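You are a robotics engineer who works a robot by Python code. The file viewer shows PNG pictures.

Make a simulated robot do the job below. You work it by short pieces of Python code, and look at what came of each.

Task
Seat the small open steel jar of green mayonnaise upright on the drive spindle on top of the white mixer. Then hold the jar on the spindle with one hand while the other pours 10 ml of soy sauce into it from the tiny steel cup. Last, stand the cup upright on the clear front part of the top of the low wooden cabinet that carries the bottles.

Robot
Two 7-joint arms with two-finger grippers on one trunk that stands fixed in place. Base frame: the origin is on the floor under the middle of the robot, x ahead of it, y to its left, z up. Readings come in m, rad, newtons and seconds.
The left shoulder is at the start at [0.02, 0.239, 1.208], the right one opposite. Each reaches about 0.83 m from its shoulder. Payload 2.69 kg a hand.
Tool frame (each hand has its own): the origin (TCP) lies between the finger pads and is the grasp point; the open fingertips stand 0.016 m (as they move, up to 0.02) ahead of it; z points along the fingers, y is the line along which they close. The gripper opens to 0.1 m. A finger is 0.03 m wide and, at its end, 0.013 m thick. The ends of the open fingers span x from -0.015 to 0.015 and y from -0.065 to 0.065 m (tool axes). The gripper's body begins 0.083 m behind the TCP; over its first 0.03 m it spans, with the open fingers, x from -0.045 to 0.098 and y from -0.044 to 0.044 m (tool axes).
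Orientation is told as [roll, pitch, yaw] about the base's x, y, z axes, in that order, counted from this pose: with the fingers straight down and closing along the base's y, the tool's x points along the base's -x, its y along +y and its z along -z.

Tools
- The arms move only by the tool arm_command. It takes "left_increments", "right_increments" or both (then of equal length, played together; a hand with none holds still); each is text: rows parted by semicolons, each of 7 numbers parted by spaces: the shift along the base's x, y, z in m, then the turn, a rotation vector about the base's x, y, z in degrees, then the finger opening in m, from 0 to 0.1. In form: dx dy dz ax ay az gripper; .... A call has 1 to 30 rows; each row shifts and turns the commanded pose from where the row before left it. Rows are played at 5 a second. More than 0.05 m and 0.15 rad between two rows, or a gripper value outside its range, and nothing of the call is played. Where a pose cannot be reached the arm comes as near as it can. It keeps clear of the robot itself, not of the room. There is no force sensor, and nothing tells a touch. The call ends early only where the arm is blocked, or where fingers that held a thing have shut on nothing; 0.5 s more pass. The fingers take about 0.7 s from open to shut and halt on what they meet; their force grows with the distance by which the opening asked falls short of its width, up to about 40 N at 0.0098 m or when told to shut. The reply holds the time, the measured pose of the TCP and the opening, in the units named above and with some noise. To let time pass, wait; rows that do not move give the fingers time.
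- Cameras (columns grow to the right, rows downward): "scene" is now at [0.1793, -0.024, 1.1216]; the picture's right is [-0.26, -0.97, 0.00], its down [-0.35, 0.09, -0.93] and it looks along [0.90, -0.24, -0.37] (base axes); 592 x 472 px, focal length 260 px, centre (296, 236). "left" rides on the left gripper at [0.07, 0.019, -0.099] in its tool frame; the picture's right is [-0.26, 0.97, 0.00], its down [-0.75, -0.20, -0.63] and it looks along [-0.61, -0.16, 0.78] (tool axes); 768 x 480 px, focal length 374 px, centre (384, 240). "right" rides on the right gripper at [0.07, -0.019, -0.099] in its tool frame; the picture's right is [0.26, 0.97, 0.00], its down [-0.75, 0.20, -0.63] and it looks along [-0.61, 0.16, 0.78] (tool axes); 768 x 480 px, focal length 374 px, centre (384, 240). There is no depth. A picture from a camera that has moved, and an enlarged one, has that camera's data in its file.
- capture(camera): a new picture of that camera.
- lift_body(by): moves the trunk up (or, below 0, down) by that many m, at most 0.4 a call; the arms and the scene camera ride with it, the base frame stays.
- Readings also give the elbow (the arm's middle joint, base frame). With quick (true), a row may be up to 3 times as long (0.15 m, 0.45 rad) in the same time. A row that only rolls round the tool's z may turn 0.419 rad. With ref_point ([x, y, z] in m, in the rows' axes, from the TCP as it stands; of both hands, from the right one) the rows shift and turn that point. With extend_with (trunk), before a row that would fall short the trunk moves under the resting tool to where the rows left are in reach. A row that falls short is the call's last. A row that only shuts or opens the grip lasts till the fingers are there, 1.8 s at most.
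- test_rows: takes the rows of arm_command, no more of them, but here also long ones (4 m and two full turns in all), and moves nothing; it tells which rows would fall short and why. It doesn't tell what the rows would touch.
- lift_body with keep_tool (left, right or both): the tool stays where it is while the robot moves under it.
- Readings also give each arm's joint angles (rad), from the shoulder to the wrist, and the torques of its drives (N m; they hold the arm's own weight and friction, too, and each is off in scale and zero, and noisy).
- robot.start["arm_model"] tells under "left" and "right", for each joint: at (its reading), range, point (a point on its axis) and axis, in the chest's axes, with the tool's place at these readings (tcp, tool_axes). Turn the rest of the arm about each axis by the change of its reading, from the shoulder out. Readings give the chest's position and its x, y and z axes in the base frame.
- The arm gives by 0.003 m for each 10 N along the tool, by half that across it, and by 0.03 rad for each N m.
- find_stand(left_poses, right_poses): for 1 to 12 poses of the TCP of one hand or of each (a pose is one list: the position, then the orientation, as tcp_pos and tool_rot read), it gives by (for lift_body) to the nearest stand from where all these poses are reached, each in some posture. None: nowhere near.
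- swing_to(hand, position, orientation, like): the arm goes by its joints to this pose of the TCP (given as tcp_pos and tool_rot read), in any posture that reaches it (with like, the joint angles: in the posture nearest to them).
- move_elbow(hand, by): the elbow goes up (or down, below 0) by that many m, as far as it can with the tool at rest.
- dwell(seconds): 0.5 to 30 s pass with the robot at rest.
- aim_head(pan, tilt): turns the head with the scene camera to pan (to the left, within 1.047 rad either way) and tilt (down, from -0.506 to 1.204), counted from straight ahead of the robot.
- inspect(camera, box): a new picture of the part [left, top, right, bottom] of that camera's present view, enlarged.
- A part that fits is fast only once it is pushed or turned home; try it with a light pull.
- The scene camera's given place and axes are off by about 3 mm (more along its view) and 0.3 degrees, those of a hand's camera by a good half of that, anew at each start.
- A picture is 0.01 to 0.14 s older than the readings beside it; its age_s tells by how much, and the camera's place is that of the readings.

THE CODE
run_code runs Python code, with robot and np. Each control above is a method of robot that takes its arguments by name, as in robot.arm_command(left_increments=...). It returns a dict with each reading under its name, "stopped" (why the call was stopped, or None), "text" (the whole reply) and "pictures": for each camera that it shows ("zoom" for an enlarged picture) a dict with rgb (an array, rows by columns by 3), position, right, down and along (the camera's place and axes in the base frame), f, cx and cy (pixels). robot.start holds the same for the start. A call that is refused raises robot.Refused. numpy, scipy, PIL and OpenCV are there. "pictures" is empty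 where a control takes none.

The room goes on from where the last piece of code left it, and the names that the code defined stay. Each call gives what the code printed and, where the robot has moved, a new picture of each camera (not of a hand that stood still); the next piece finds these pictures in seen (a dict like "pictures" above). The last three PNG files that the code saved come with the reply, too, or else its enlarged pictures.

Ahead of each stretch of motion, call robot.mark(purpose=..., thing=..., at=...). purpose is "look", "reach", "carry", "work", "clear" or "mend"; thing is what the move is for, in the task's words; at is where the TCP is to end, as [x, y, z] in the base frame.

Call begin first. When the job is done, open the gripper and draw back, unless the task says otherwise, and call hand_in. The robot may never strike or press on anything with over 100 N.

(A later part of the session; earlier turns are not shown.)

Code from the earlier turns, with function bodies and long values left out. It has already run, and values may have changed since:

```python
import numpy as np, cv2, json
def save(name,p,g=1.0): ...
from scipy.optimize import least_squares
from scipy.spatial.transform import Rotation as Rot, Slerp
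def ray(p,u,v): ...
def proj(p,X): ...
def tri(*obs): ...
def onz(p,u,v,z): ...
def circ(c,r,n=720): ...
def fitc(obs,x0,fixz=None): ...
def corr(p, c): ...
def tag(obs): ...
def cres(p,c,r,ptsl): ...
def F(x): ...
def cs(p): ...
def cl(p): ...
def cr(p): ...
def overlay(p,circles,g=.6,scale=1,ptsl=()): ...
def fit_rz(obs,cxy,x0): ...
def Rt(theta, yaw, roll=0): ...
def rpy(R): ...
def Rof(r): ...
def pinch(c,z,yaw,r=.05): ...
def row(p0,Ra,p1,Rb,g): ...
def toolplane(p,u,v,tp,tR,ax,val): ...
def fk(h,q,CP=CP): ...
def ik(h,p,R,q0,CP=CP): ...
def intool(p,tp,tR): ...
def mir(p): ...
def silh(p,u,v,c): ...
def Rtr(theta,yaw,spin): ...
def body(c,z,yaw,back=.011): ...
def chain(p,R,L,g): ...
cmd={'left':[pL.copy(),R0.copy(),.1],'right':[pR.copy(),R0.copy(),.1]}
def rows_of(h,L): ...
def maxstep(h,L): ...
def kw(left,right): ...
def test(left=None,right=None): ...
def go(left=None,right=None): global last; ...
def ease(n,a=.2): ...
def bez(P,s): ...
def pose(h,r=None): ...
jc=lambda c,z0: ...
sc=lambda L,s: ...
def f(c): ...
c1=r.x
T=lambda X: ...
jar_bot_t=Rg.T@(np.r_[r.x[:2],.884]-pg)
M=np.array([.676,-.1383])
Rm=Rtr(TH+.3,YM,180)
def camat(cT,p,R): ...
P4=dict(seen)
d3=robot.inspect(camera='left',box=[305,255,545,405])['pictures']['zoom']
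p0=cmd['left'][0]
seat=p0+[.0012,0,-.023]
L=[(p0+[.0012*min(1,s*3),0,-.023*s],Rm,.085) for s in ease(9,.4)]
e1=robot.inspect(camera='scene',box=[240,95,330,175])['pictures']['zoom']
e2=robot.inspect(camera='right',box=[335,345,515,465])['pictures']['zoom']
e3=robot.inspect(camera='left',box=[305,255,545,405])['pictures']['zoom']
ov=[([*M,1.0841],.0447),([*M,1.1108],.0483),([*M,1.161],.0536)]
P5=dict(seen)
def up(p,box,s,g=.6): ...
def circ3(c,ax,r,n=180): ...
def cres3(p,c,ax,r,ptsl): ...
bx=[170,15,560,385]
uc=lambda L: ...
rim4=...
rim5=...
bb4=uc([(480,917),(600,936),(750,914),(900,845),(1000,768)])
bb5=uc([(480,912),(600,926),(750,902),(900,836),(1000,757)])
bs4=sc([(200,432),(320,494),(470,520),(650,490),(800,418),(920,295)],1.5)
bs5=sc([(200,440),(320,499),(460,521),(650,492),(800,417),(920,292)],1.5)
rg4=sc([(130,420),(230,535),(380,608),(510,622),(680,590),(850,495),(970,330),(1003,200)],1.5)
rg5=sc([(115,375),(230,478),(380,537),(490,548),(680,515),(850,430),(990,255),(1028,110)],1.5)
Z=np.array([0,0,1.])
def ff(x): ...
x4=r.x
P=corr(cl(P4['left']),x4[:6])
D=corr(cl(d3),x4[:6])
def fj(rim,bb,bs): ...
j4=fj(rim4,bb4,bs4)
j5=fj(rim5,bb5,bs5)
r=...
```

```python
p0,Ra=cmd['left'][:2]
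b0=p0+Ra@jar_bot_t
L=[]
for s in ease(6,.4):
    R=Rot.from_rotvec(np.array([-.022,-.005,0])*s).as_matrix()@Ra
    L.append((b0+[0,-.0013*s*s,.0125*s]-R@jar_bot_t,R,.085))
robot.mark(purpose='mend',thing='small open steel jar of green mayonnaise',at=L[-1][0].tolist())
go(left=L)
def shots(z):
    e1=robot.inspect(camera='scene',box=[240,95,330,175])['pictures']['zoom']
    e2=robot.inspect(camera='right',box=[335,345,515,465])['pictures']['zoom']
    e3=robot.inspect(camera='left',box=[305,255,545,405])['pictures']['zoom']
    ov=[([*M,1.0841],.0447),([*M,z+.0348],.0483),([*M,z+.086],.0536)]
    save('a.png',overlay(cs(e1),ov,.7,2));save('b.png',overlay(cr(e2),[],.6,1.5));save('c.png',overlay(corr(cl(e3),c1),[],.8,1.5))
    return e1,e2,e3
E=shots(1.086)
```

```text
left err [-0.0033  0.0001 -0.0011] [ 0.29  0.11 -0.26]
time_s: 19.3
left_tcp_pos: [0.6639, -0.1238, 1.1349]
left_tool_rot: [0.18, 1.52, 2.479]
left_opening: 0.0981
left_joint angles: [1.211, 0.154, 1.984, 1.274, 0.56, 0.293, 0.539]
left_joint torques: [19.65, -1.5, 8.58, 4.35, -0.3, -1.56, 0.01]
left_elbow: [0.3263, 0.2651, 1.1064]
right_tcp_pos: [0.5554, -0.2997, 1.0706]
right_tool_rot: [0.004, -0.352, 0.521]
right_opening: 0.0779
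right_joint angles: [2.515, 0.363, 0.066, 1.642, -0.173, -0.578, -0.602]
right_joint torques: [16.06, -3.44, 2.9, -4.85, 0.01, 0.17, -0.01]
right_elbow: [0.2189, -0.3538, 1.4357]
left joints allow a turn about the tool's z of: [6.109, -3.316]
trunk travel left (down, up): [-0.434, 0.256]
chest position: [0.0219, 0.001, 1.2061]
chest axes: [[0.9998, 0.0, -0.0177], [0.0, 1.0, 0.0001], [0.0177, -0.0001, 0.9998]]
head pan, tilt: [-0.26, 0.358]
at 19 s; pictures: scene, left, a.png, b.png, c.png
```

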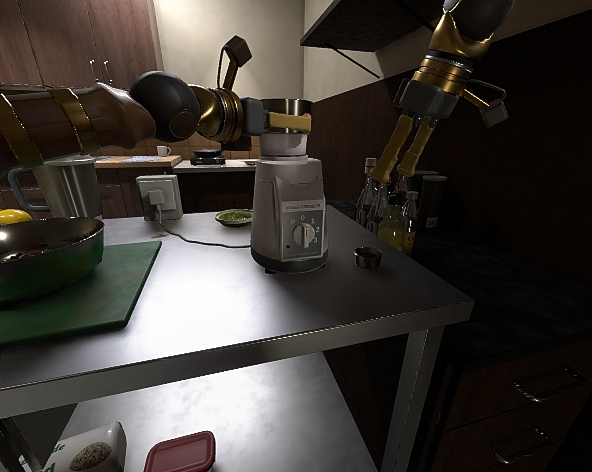

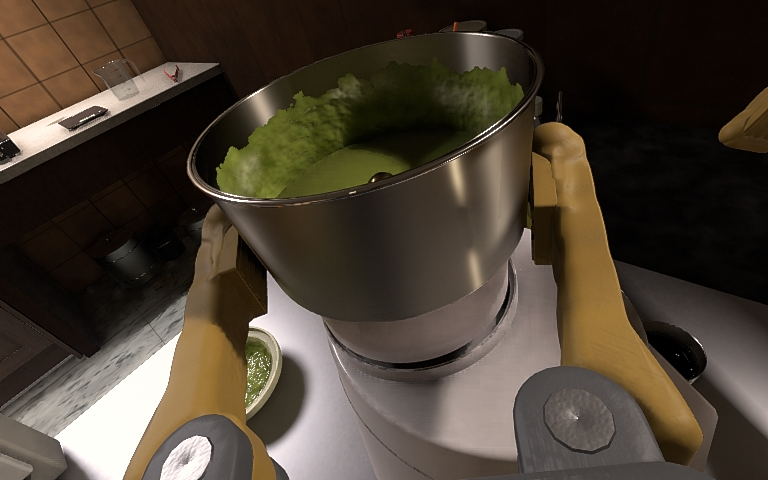

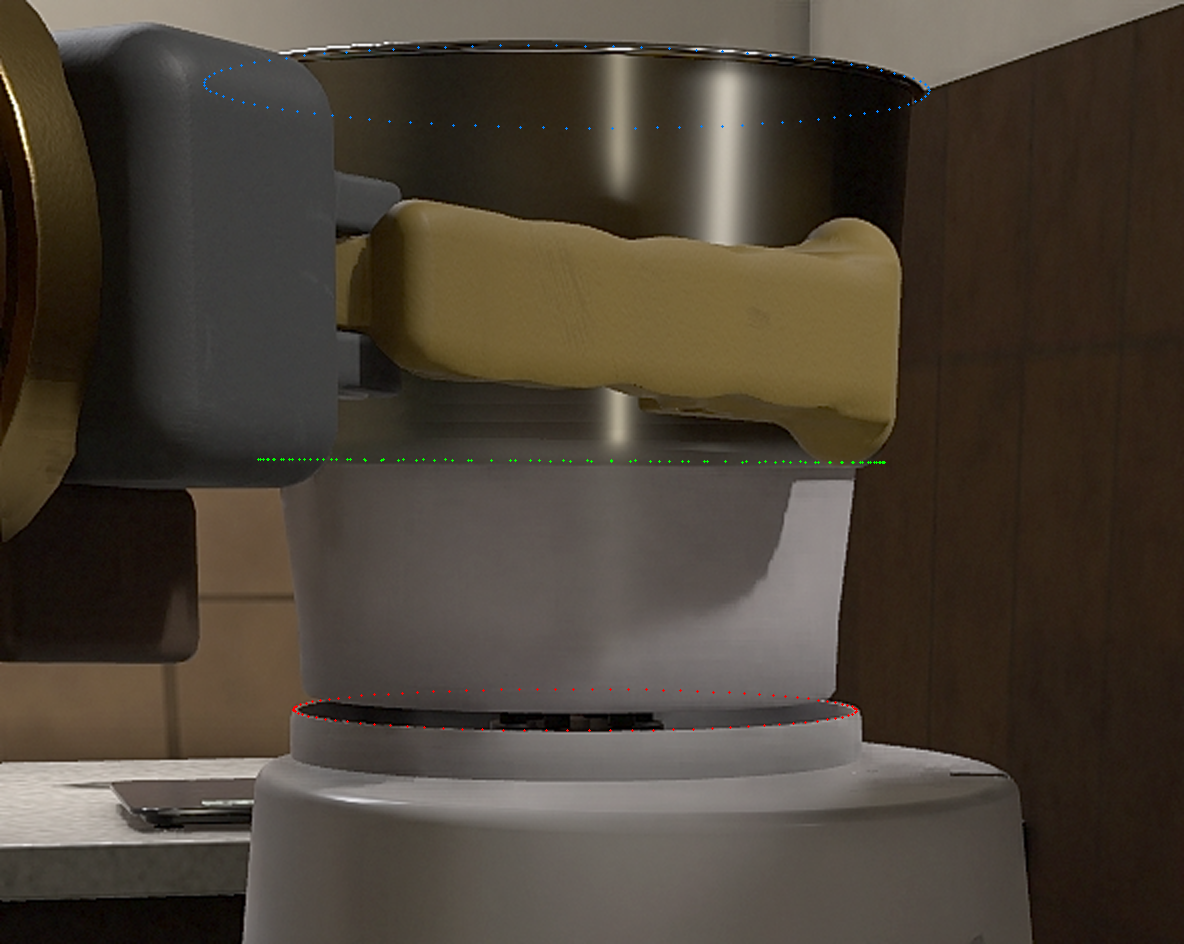

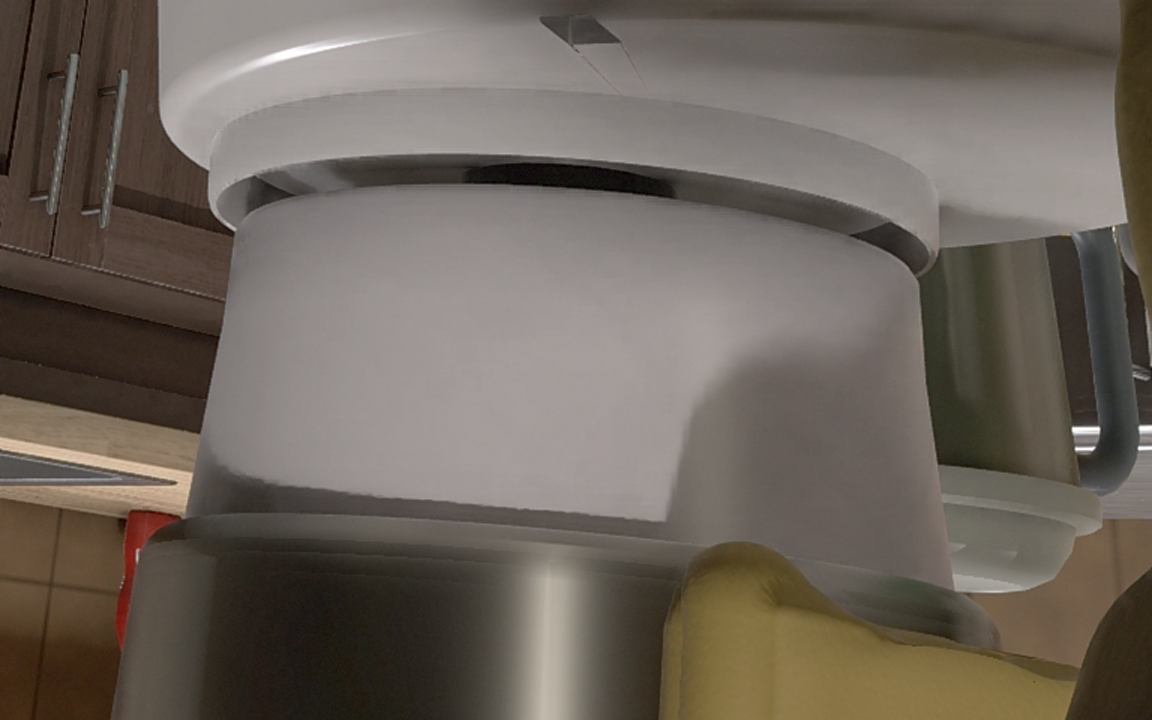

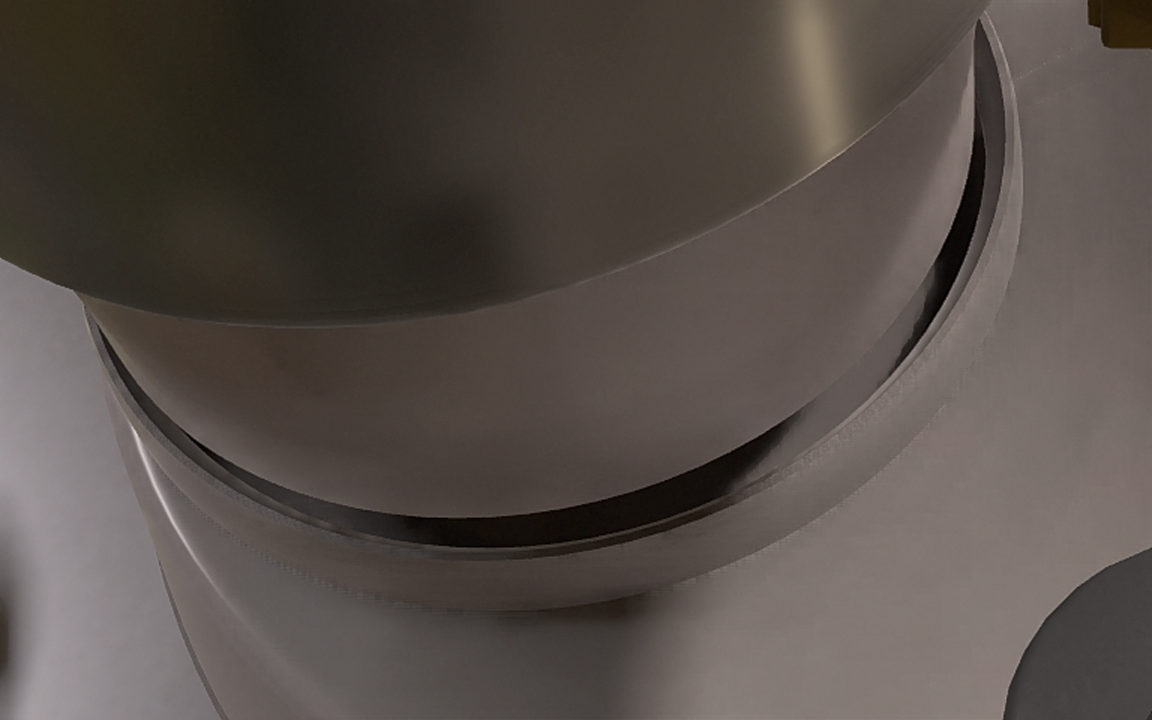

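```python
p0,Ra=cmd['left'][:2]
robot.mark(purpose='carry',thing='small open steel jar of green mayonnaise',at=(p0+[-.0003,-.0014,-.0115]).tolist())
go(left=[(p0+np.array([-.0003,-.0014,-.002])*s,Ra,.085) for s in(.5,1)])
E=shots(1.084)
```

```text
left err [-0.0015  0.0003  0.0002] [ 0.29  0.11 -0.26]
time_s: 20.0
left_tcp_pos: [0.6654, -0.125, 1.1342]
left_tool_rot: [0.18, 1.52, 2.479]
left_opening: 0.0981
left_joint angles: [1.21, 0.148, 1.984, 1.269, 0.559, 0.291, 0.538]
left_joint torques: [19.47, -1.32, 8.68, 3.84, -0.3, -1.56, -0.05]
left_elbow: [0.3272, 0.2593, 1.104]
right_tcp_pos: [0.5555, -0.2998, 1.0705]
right_tool_rot: [0.004, -0.352, 0.521]
right_opening: 0.0779
right_joint angles: [2.515, 0.363, 0.066, 1.642, -0.173, -0.578, -0.602]
right_joint torques: [16.15, -3.36, 2.9, -5.01, 0.07, 0.2, -0.05]
right_elbow: [0.2189, -0.3538, 1.4357]
left joints allow a turn about the tool's z of: [6.109, -3.316]
trunk travel left (down, up): [-0.434, 0.256]
chest position: [0.0219, 0.001, 1.2061]
chest axes: [[0.9998, 0.0, -0.0177], [0.0, 1.0, 0.0001], [0.0177, -0.0001, 0.9998]]
head pan, tilt: [-0.26, 0.358]
at 20 s; pictures: scene, a.png, b.png, c.png
```

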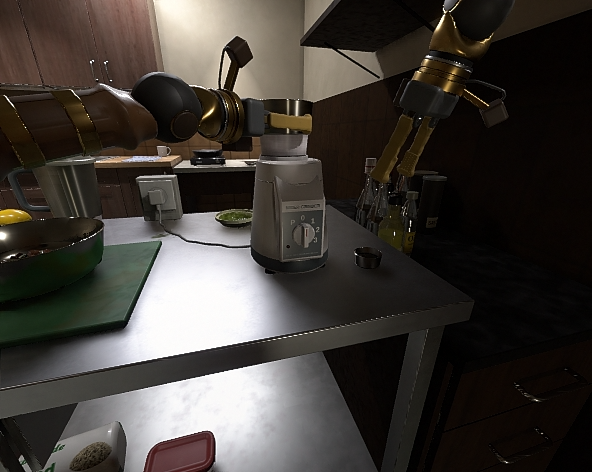

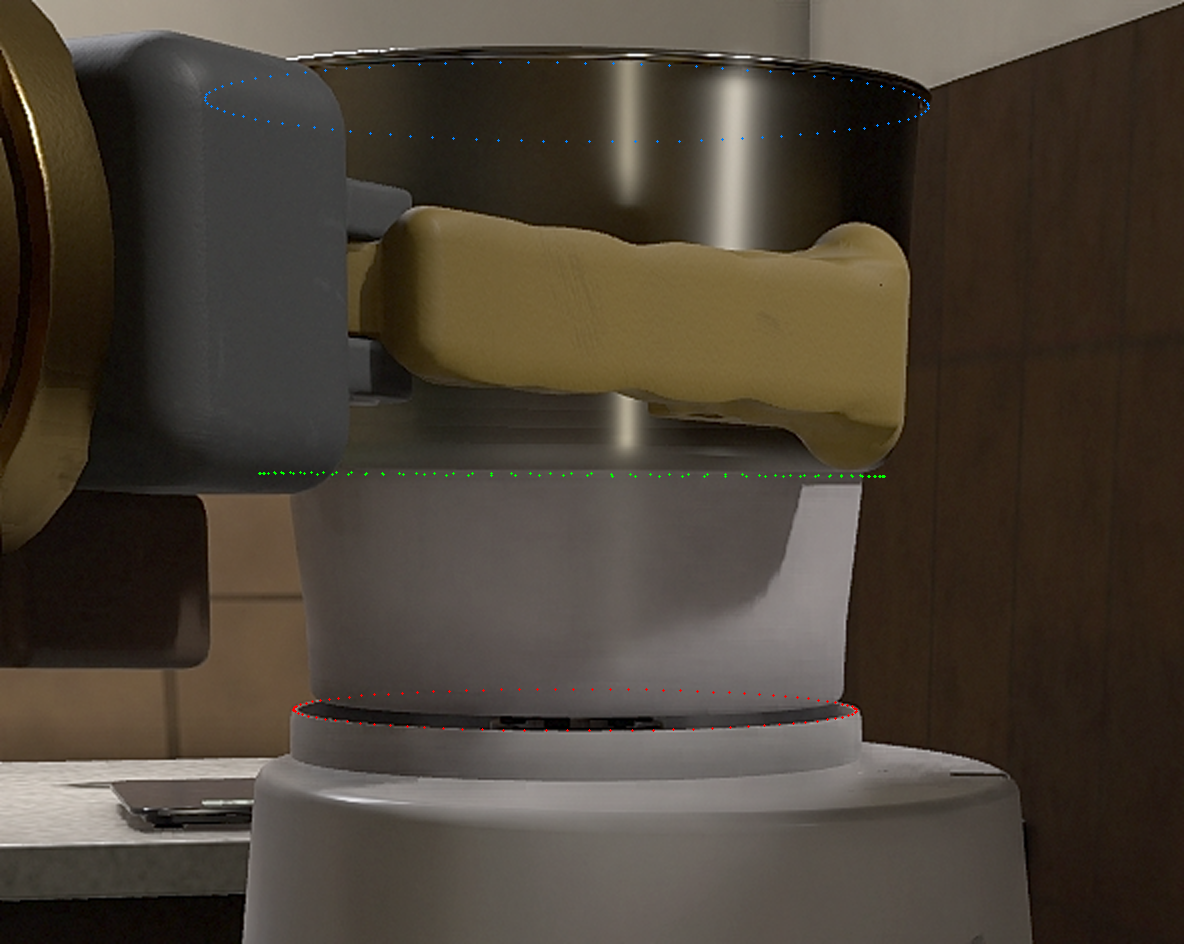

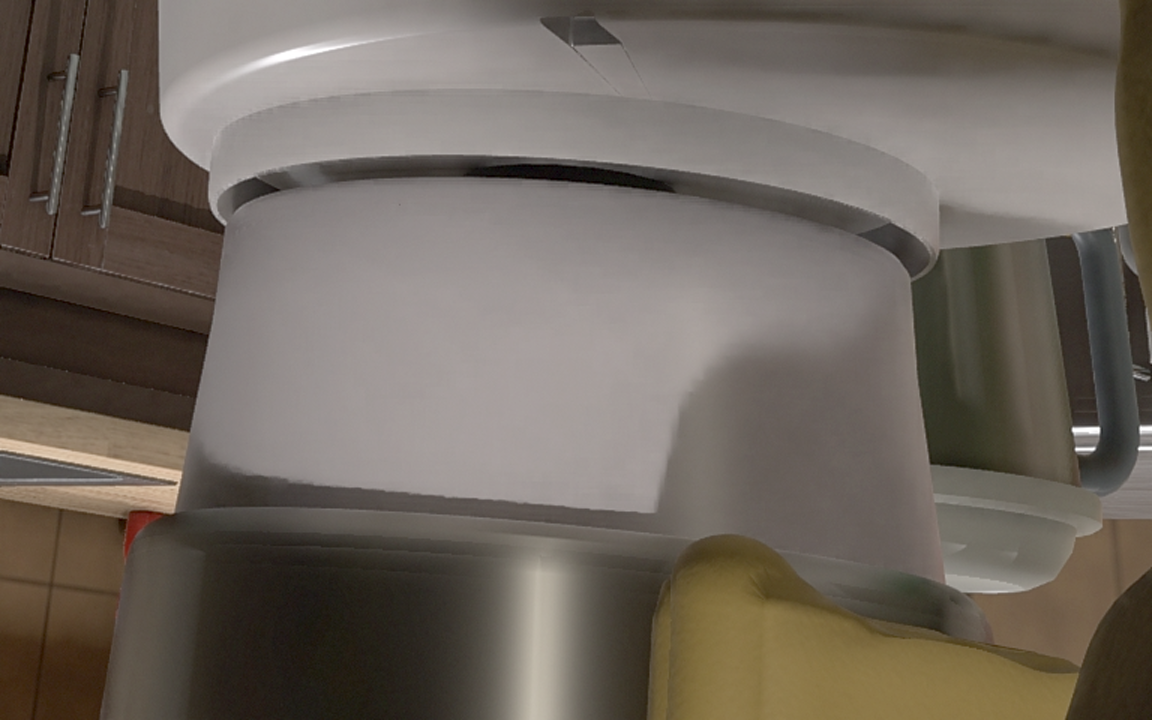

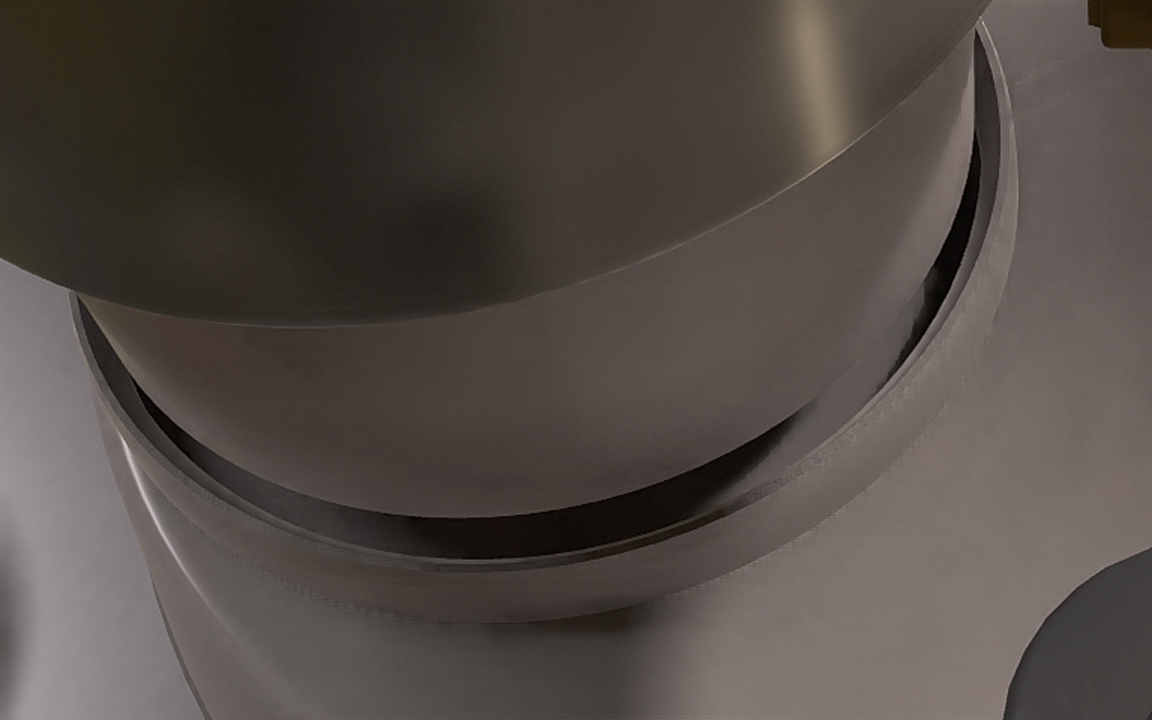

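```python
p0,Ra=cmd['left'][:2]
go(left=[(p0+np.array([-.0004,0,-.0055])*s,Ra,.085) for s in(.3,.65,1)])
if last['left_joint torques'][5]<-1.3:
    p0=cmd['left'][0]
    go(left=[(p0+np.array([0,0,-.007])*s,Ra,.085) for s in(.3,.6,.85,1)])
E=shots(1.076)
```

```text
left err [-0.0011  0.001   0.0032] [-0.01 -0.24 -0.43]
time_s: 20.8
left_tcp_pos: [0.6654, -0.1243, 1.1317]
left_tool_rot: [0.188, 1.528, 2.484]
left_opening: 0.0981
left_joint angles: [1.197, 0.147, 1.99, 1.264, 0.55, 0.278, 0.534]
left_joint torques: [16.36, -0.04, 5.48, 2.98, 0.04, -0.51, -0.03]
left_elbow: [0.3237, 0.2591, 1.1015]
right_tcp_pos: [0.555, -0.2996, 1.0708]
right_tool_rot: [0.004, -0.354, 0.521]
right_opening: 0.0779
right_joint angles: [2.515, 0.363, 0.066, 1.642, -0.173, -0.578, -0.602]
right_joint torques: [15.87, -3.56, 3.03, -5.13, 0.01, 0.2, -0.03]
right_elbow: [0.2189, -0.3538, 1.4357]
left joints allow a turn about the tool's z of: [6.109, -3.316]
trunk travel left (down, up): [-0.434, 0.256]
chest position: [0.0214, 0.0012, 1.2061]
chest axes: [[0.9999, 0.0, -0.0172], [0.0, 1.0, 0.0], [0.0172, 0.0, 0.9999]]
head pan, tilt: [-0.26, 0.358]
at 21 s; pictures: scene, a.png, b.png, c.png
```

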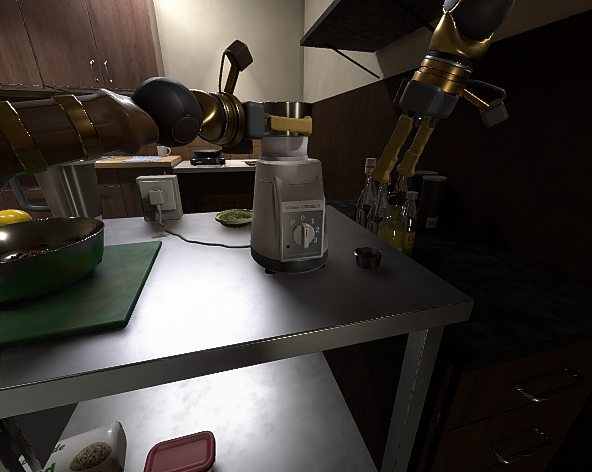

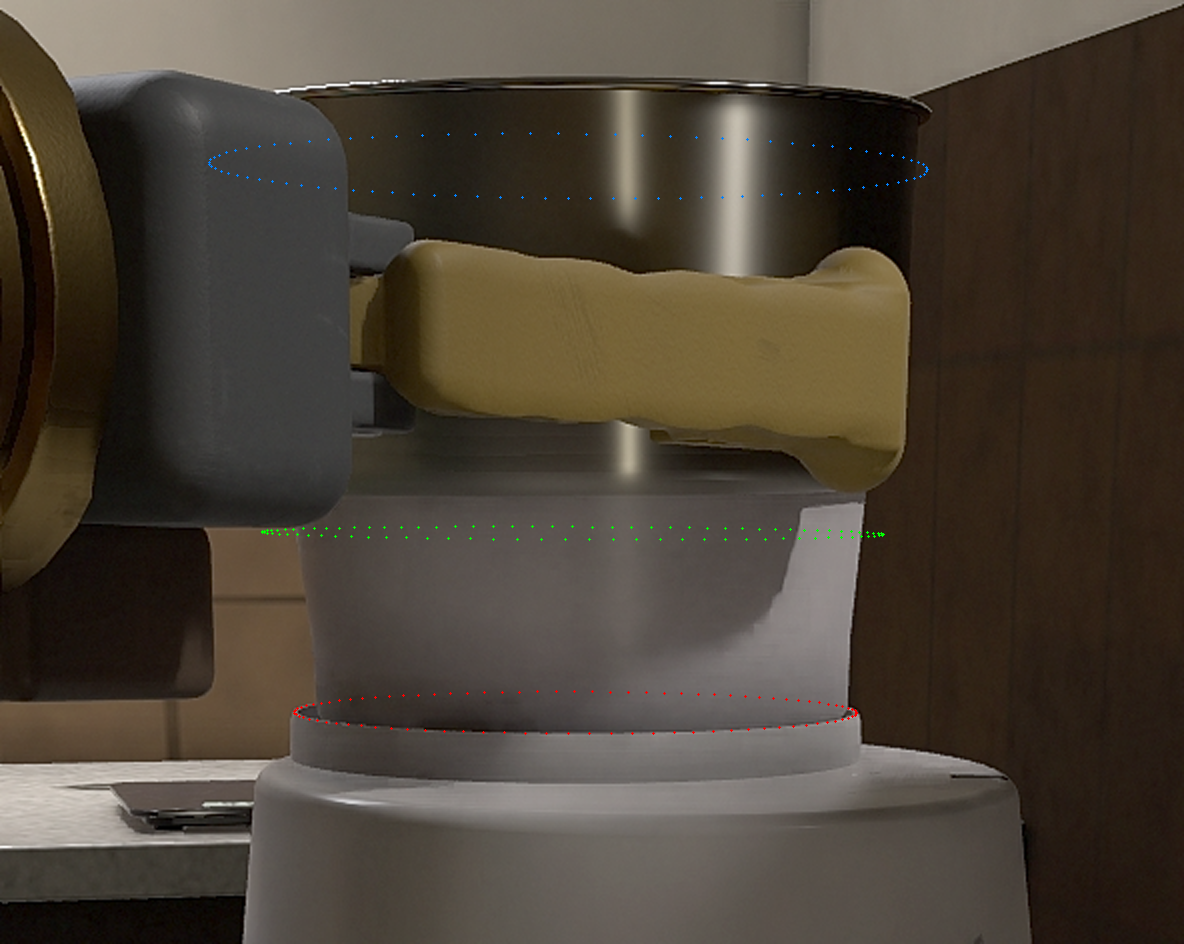

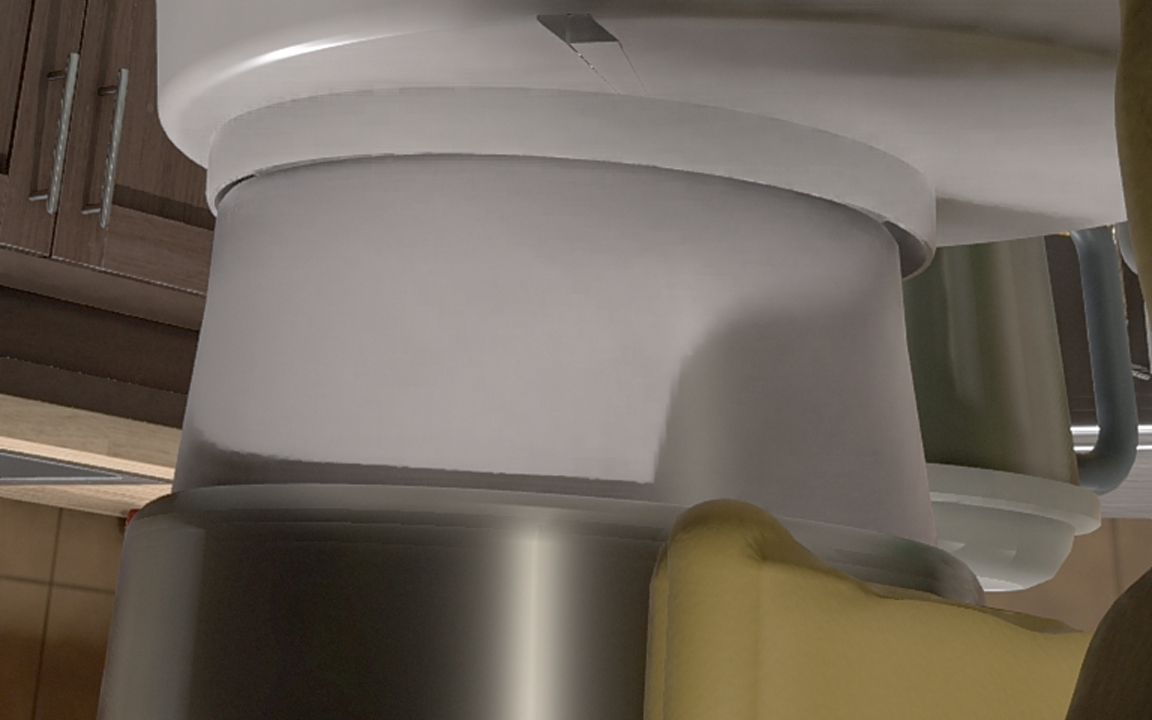

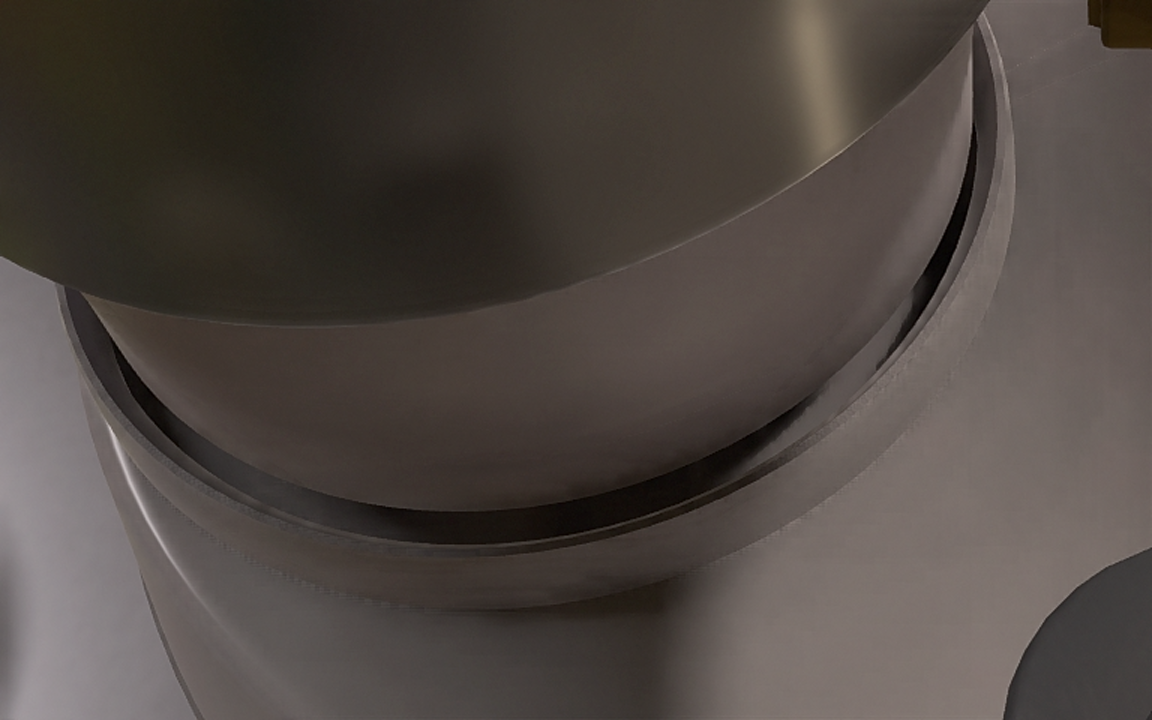

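```python
p0,Ra=cmd['left'][:2]
dv=np.array([-.58,.81,0])*.0028
robot.mark(purpose='work',thing='small open steel jar of green mayonnaise',at=(p0+dv-[0,0,.006]).tolist())
go(left=[(p0+dv*s,Ra,.085) for s in np.linspace(0,1,7)[1:]])
E=shots(1.076)
```

```text
left err [-0.0014 -0.0015  0.002 ] [ 0.12 -0.5  -0.38]
time_s: 22.2
left_tcp_pos: [0.6635, -0.1245, 1.1305]
left_tool_rot: [0.078, 1.53, 2.375]
left_opening: 0.0981
left_joint angles: [1.192, 0.15, 1.995, 1.272, 0.539, 0.283, 0.534]
left_joint torques: [14.07, 0.3, 4.97, 3.48, 0.19, -0.28, 0.03]
left_elbow: [0.3258, 0.2608, 1.0979]
right_tcp_pos: [0.5553, -0.2999, 1.0705]
right_tool_rot: [0.004, -0.354, 0.521]
right_opening: 0.0779
right_joint angles: [2.515, 0.363, 0.066, 1.642, -0.173, -0.578, -0.602]
right_joint torques: [16.69, -3.5, 2.8, -4.86, 0.01, 0.19, -0.04]
right_elbow: [0.2189, -0.3538, 1.4357]
left joints allow a turn about the tool's z of: [6.109, -3.316]
trunk travel left (down, up): [-0.434, 0.256]
chest position: [0.0218, 0.0009, 1.2061]
chest axes: [[0.9998, 0.0, -0.0175], [0.0, 1.0, 0.0002], [0.0175, -0.0002, 0.9998]]
head pan, tilt: [-0.26, 0.358]
at 22 s; pictures: scene, a.png, b.png, c.png
```

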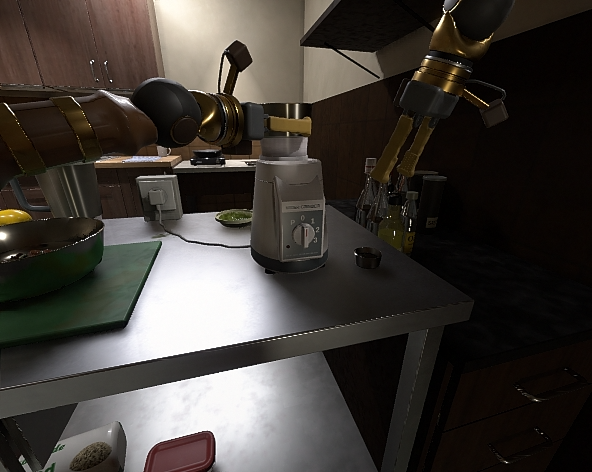

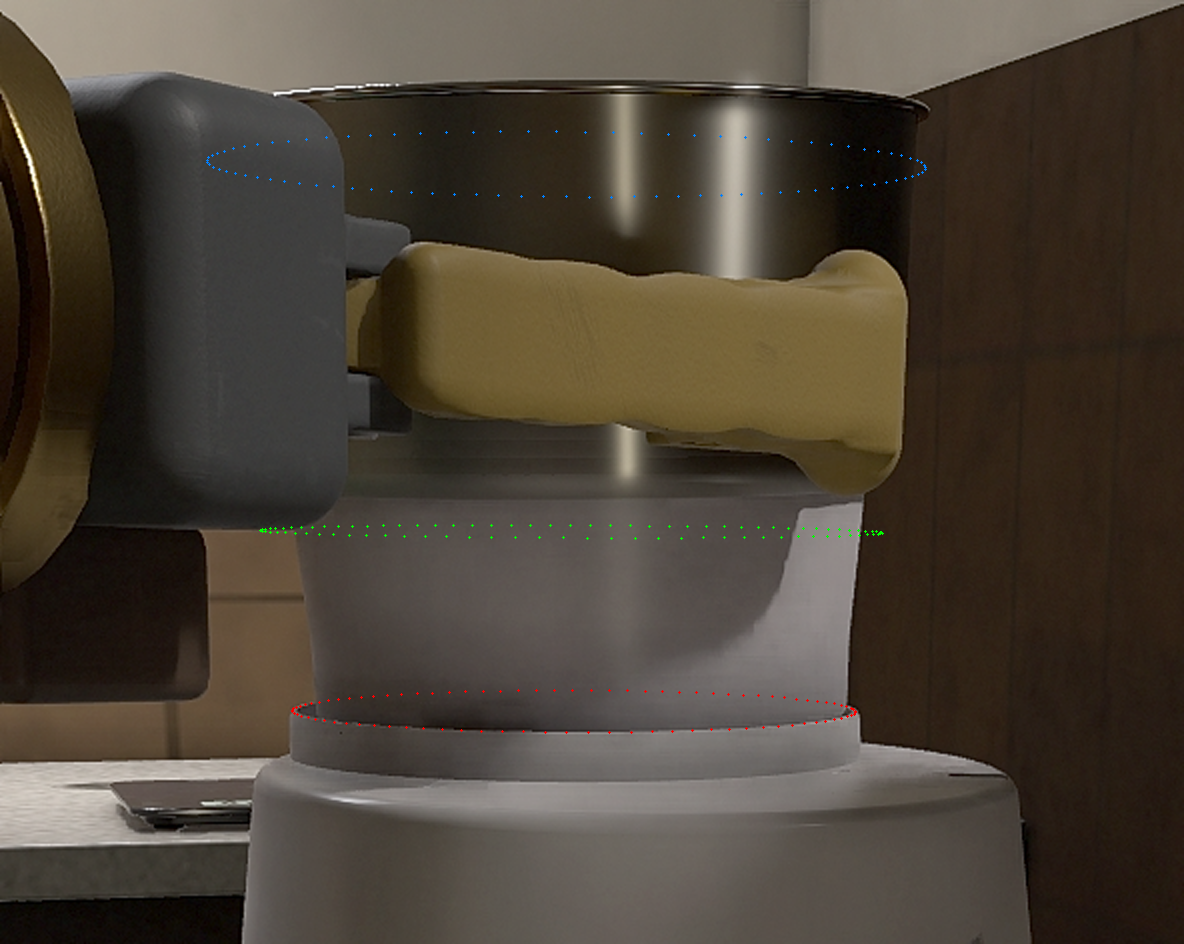

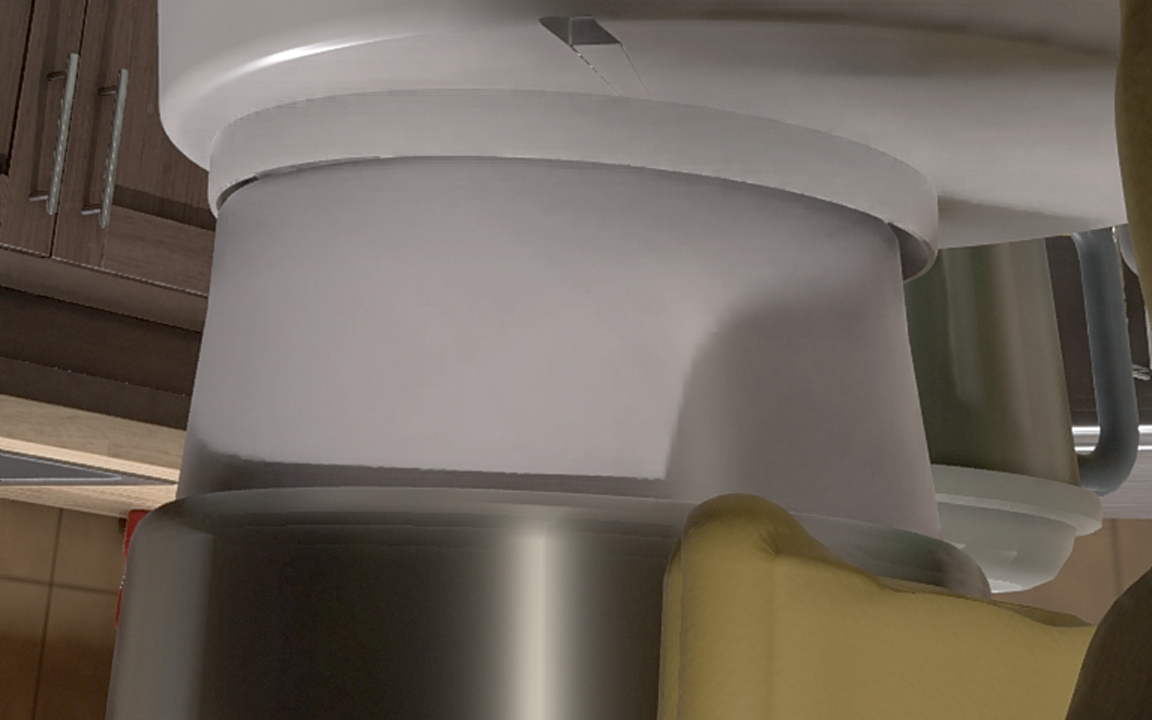

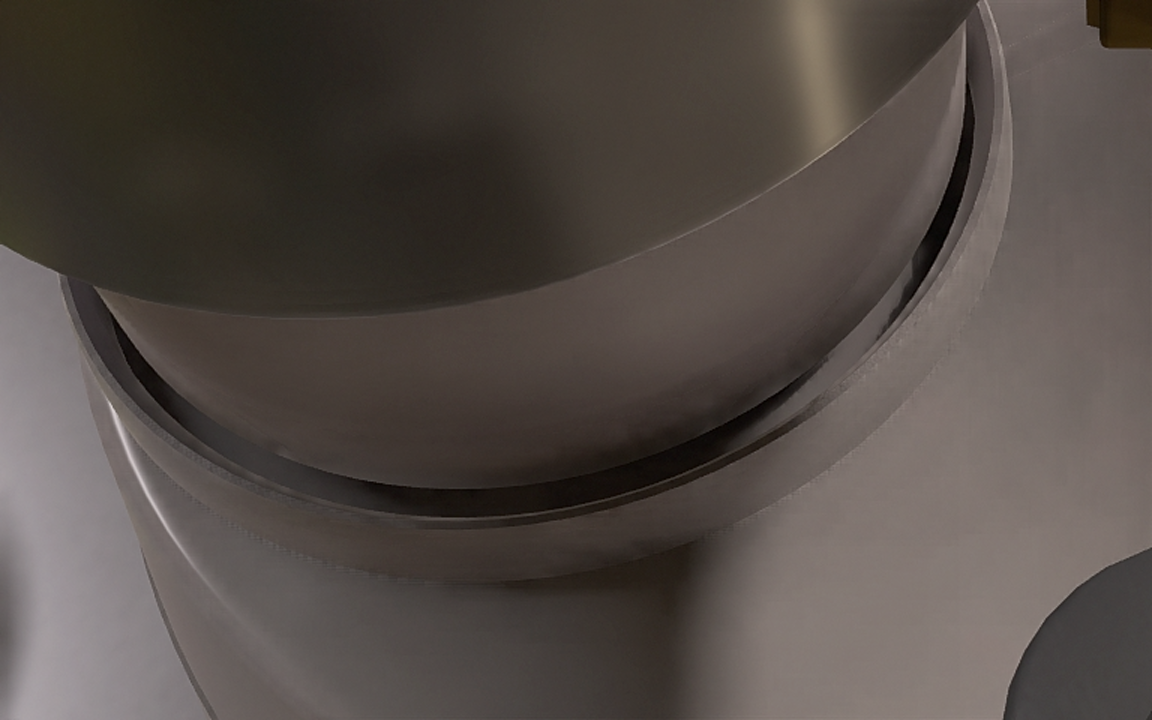

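```python
p0,Ra=cmd['left'][:2]
robot.mark(purpose='mend',thing='small open steel jar of green mayonnaise',at=(p0+[0,0,.004]).tolist())
go(left=[(p0+np.array([0,0,.004])*s,Ra,.085) for s in(.35,.7,1)])
E=shots(1.084)
```

```text
left err [-0.0018  0.0009 -0.0015] [ 0.2   0.03 -0.43]
time_s: 24.1
left_tcp_pos: [0.6631, -0.1221, 1.131]
left_tool_rot: [0.187, 1.522, 2.483]
left_opening: 0.0976
left_joint angles: [1.201, 0.159, 1.988, 1.283, 0.552, 0.293, 0.541]
left_joint torques: [20.18, -1.25, 8.11, 4.29, -0.13, -1.74, -0.11]
left_elbow: [0.3229, 0.262, 1.1037]
right_tcp_pos: [0.5555, -0.2997, 1.0705]
right_tool_rot: [0.004, -0.352, 0.521]
right_opening: 0.0779
right_joint angles: [2.515, 0.363, 0.066, 1.642, -0.173, -0.578, -0.602]
right_joint torques: [16.31, -3.55, 2.91, -4.77, 0.01, 0.19, -0.03]
right_elbow: [0.2189, -0.3538, 1.4357]
left joints allow a turn about the tool's z of: [6.109, -3.316]
trunk travel left (down, up): [-0.434, 0.256]
chest position: [0.0219, 0.0011, 1.2061]
chest axes: [[0.9998, 0.0, -0.0177], [0.0, 1.0, 0.0001], [0.0177, -0.0001, 0.9998]]
head pan, tilt: [-0.26, 0.358]
at 24 s; pictures: scene, a.png, b.png, c.png
```

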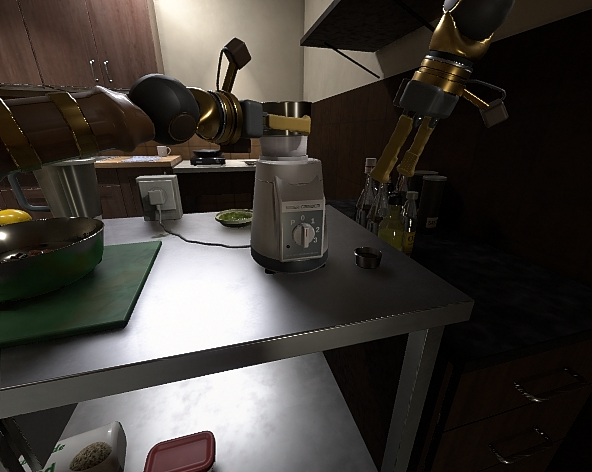

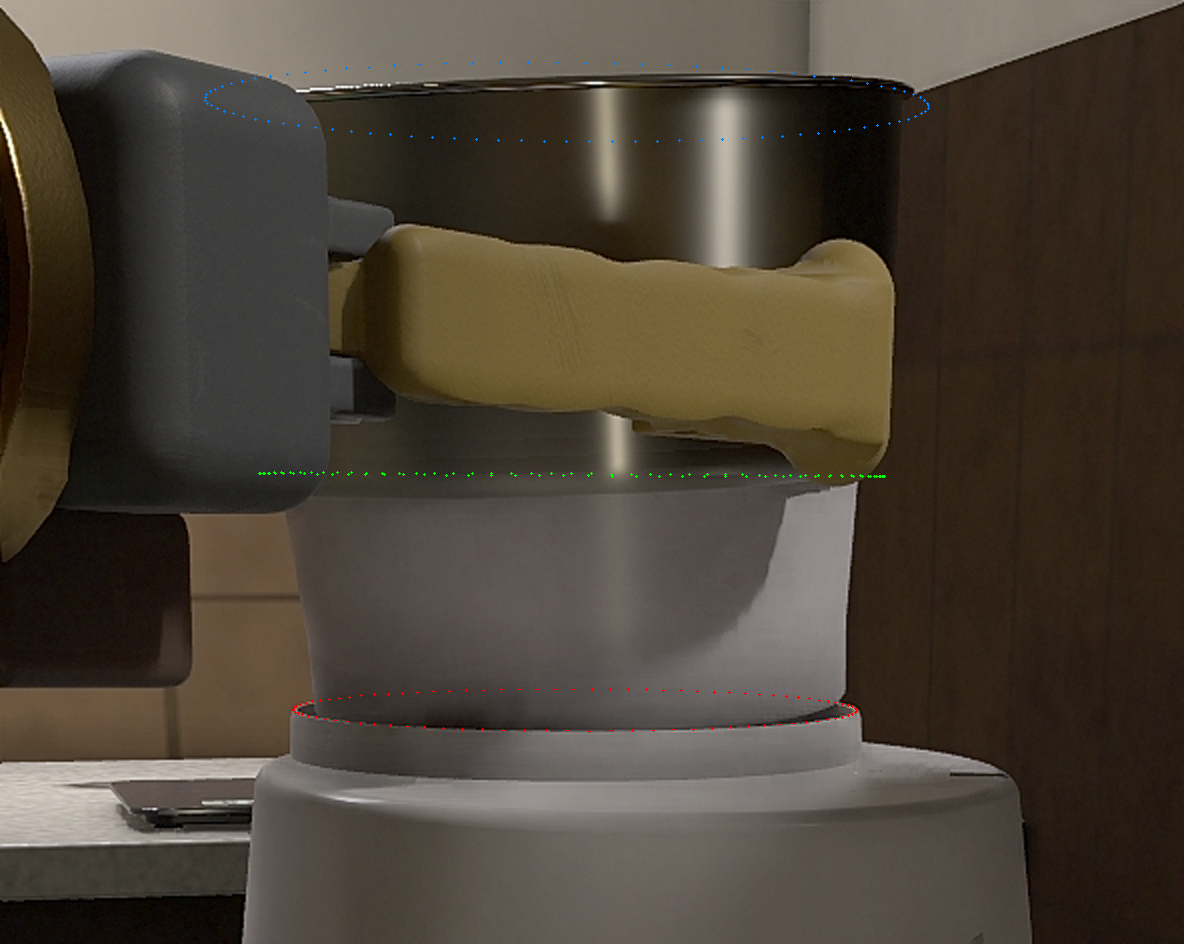

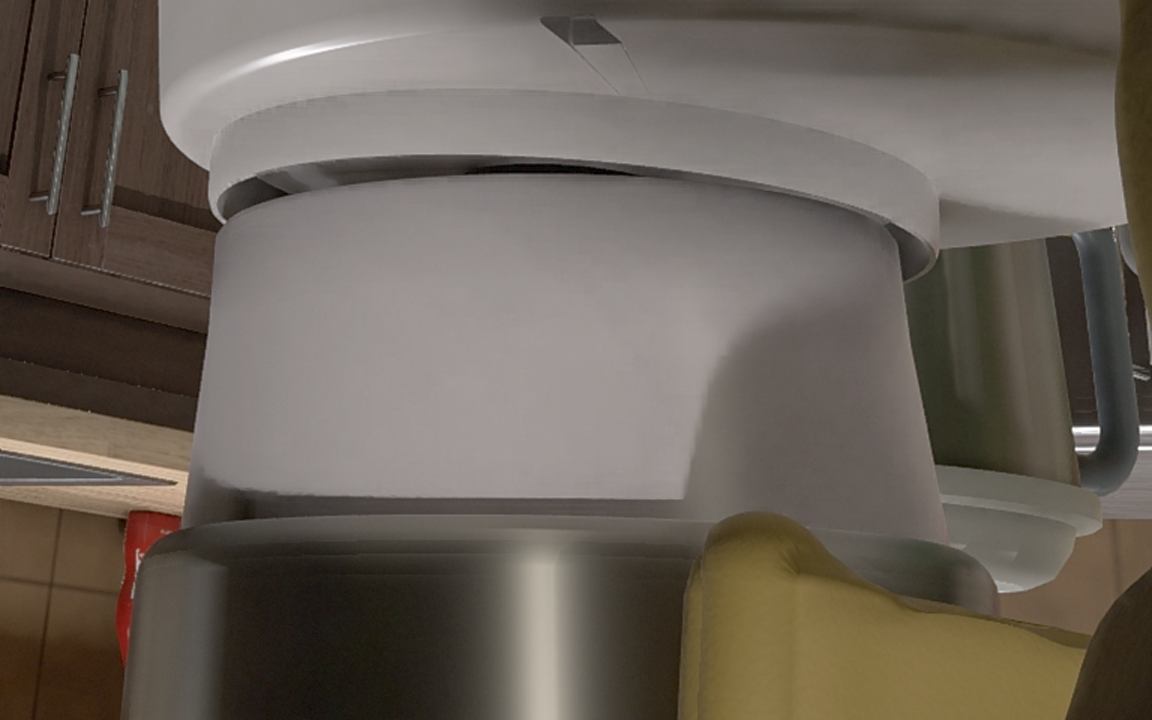

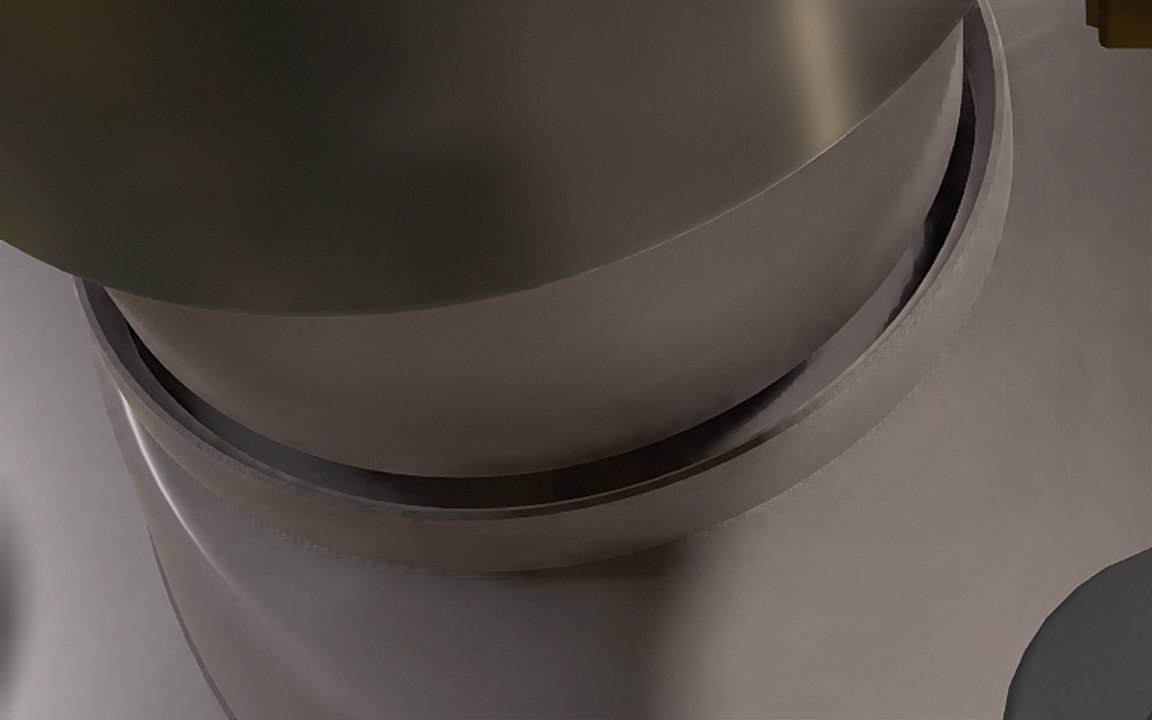

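```python
E=shots(1.084)
P6=robot.capture(camera='left')['pictures']['left']
save('c.png',up(P6,bx,3))
```

```text
at 24 s; pictures: a.png, b.png, c.png
```

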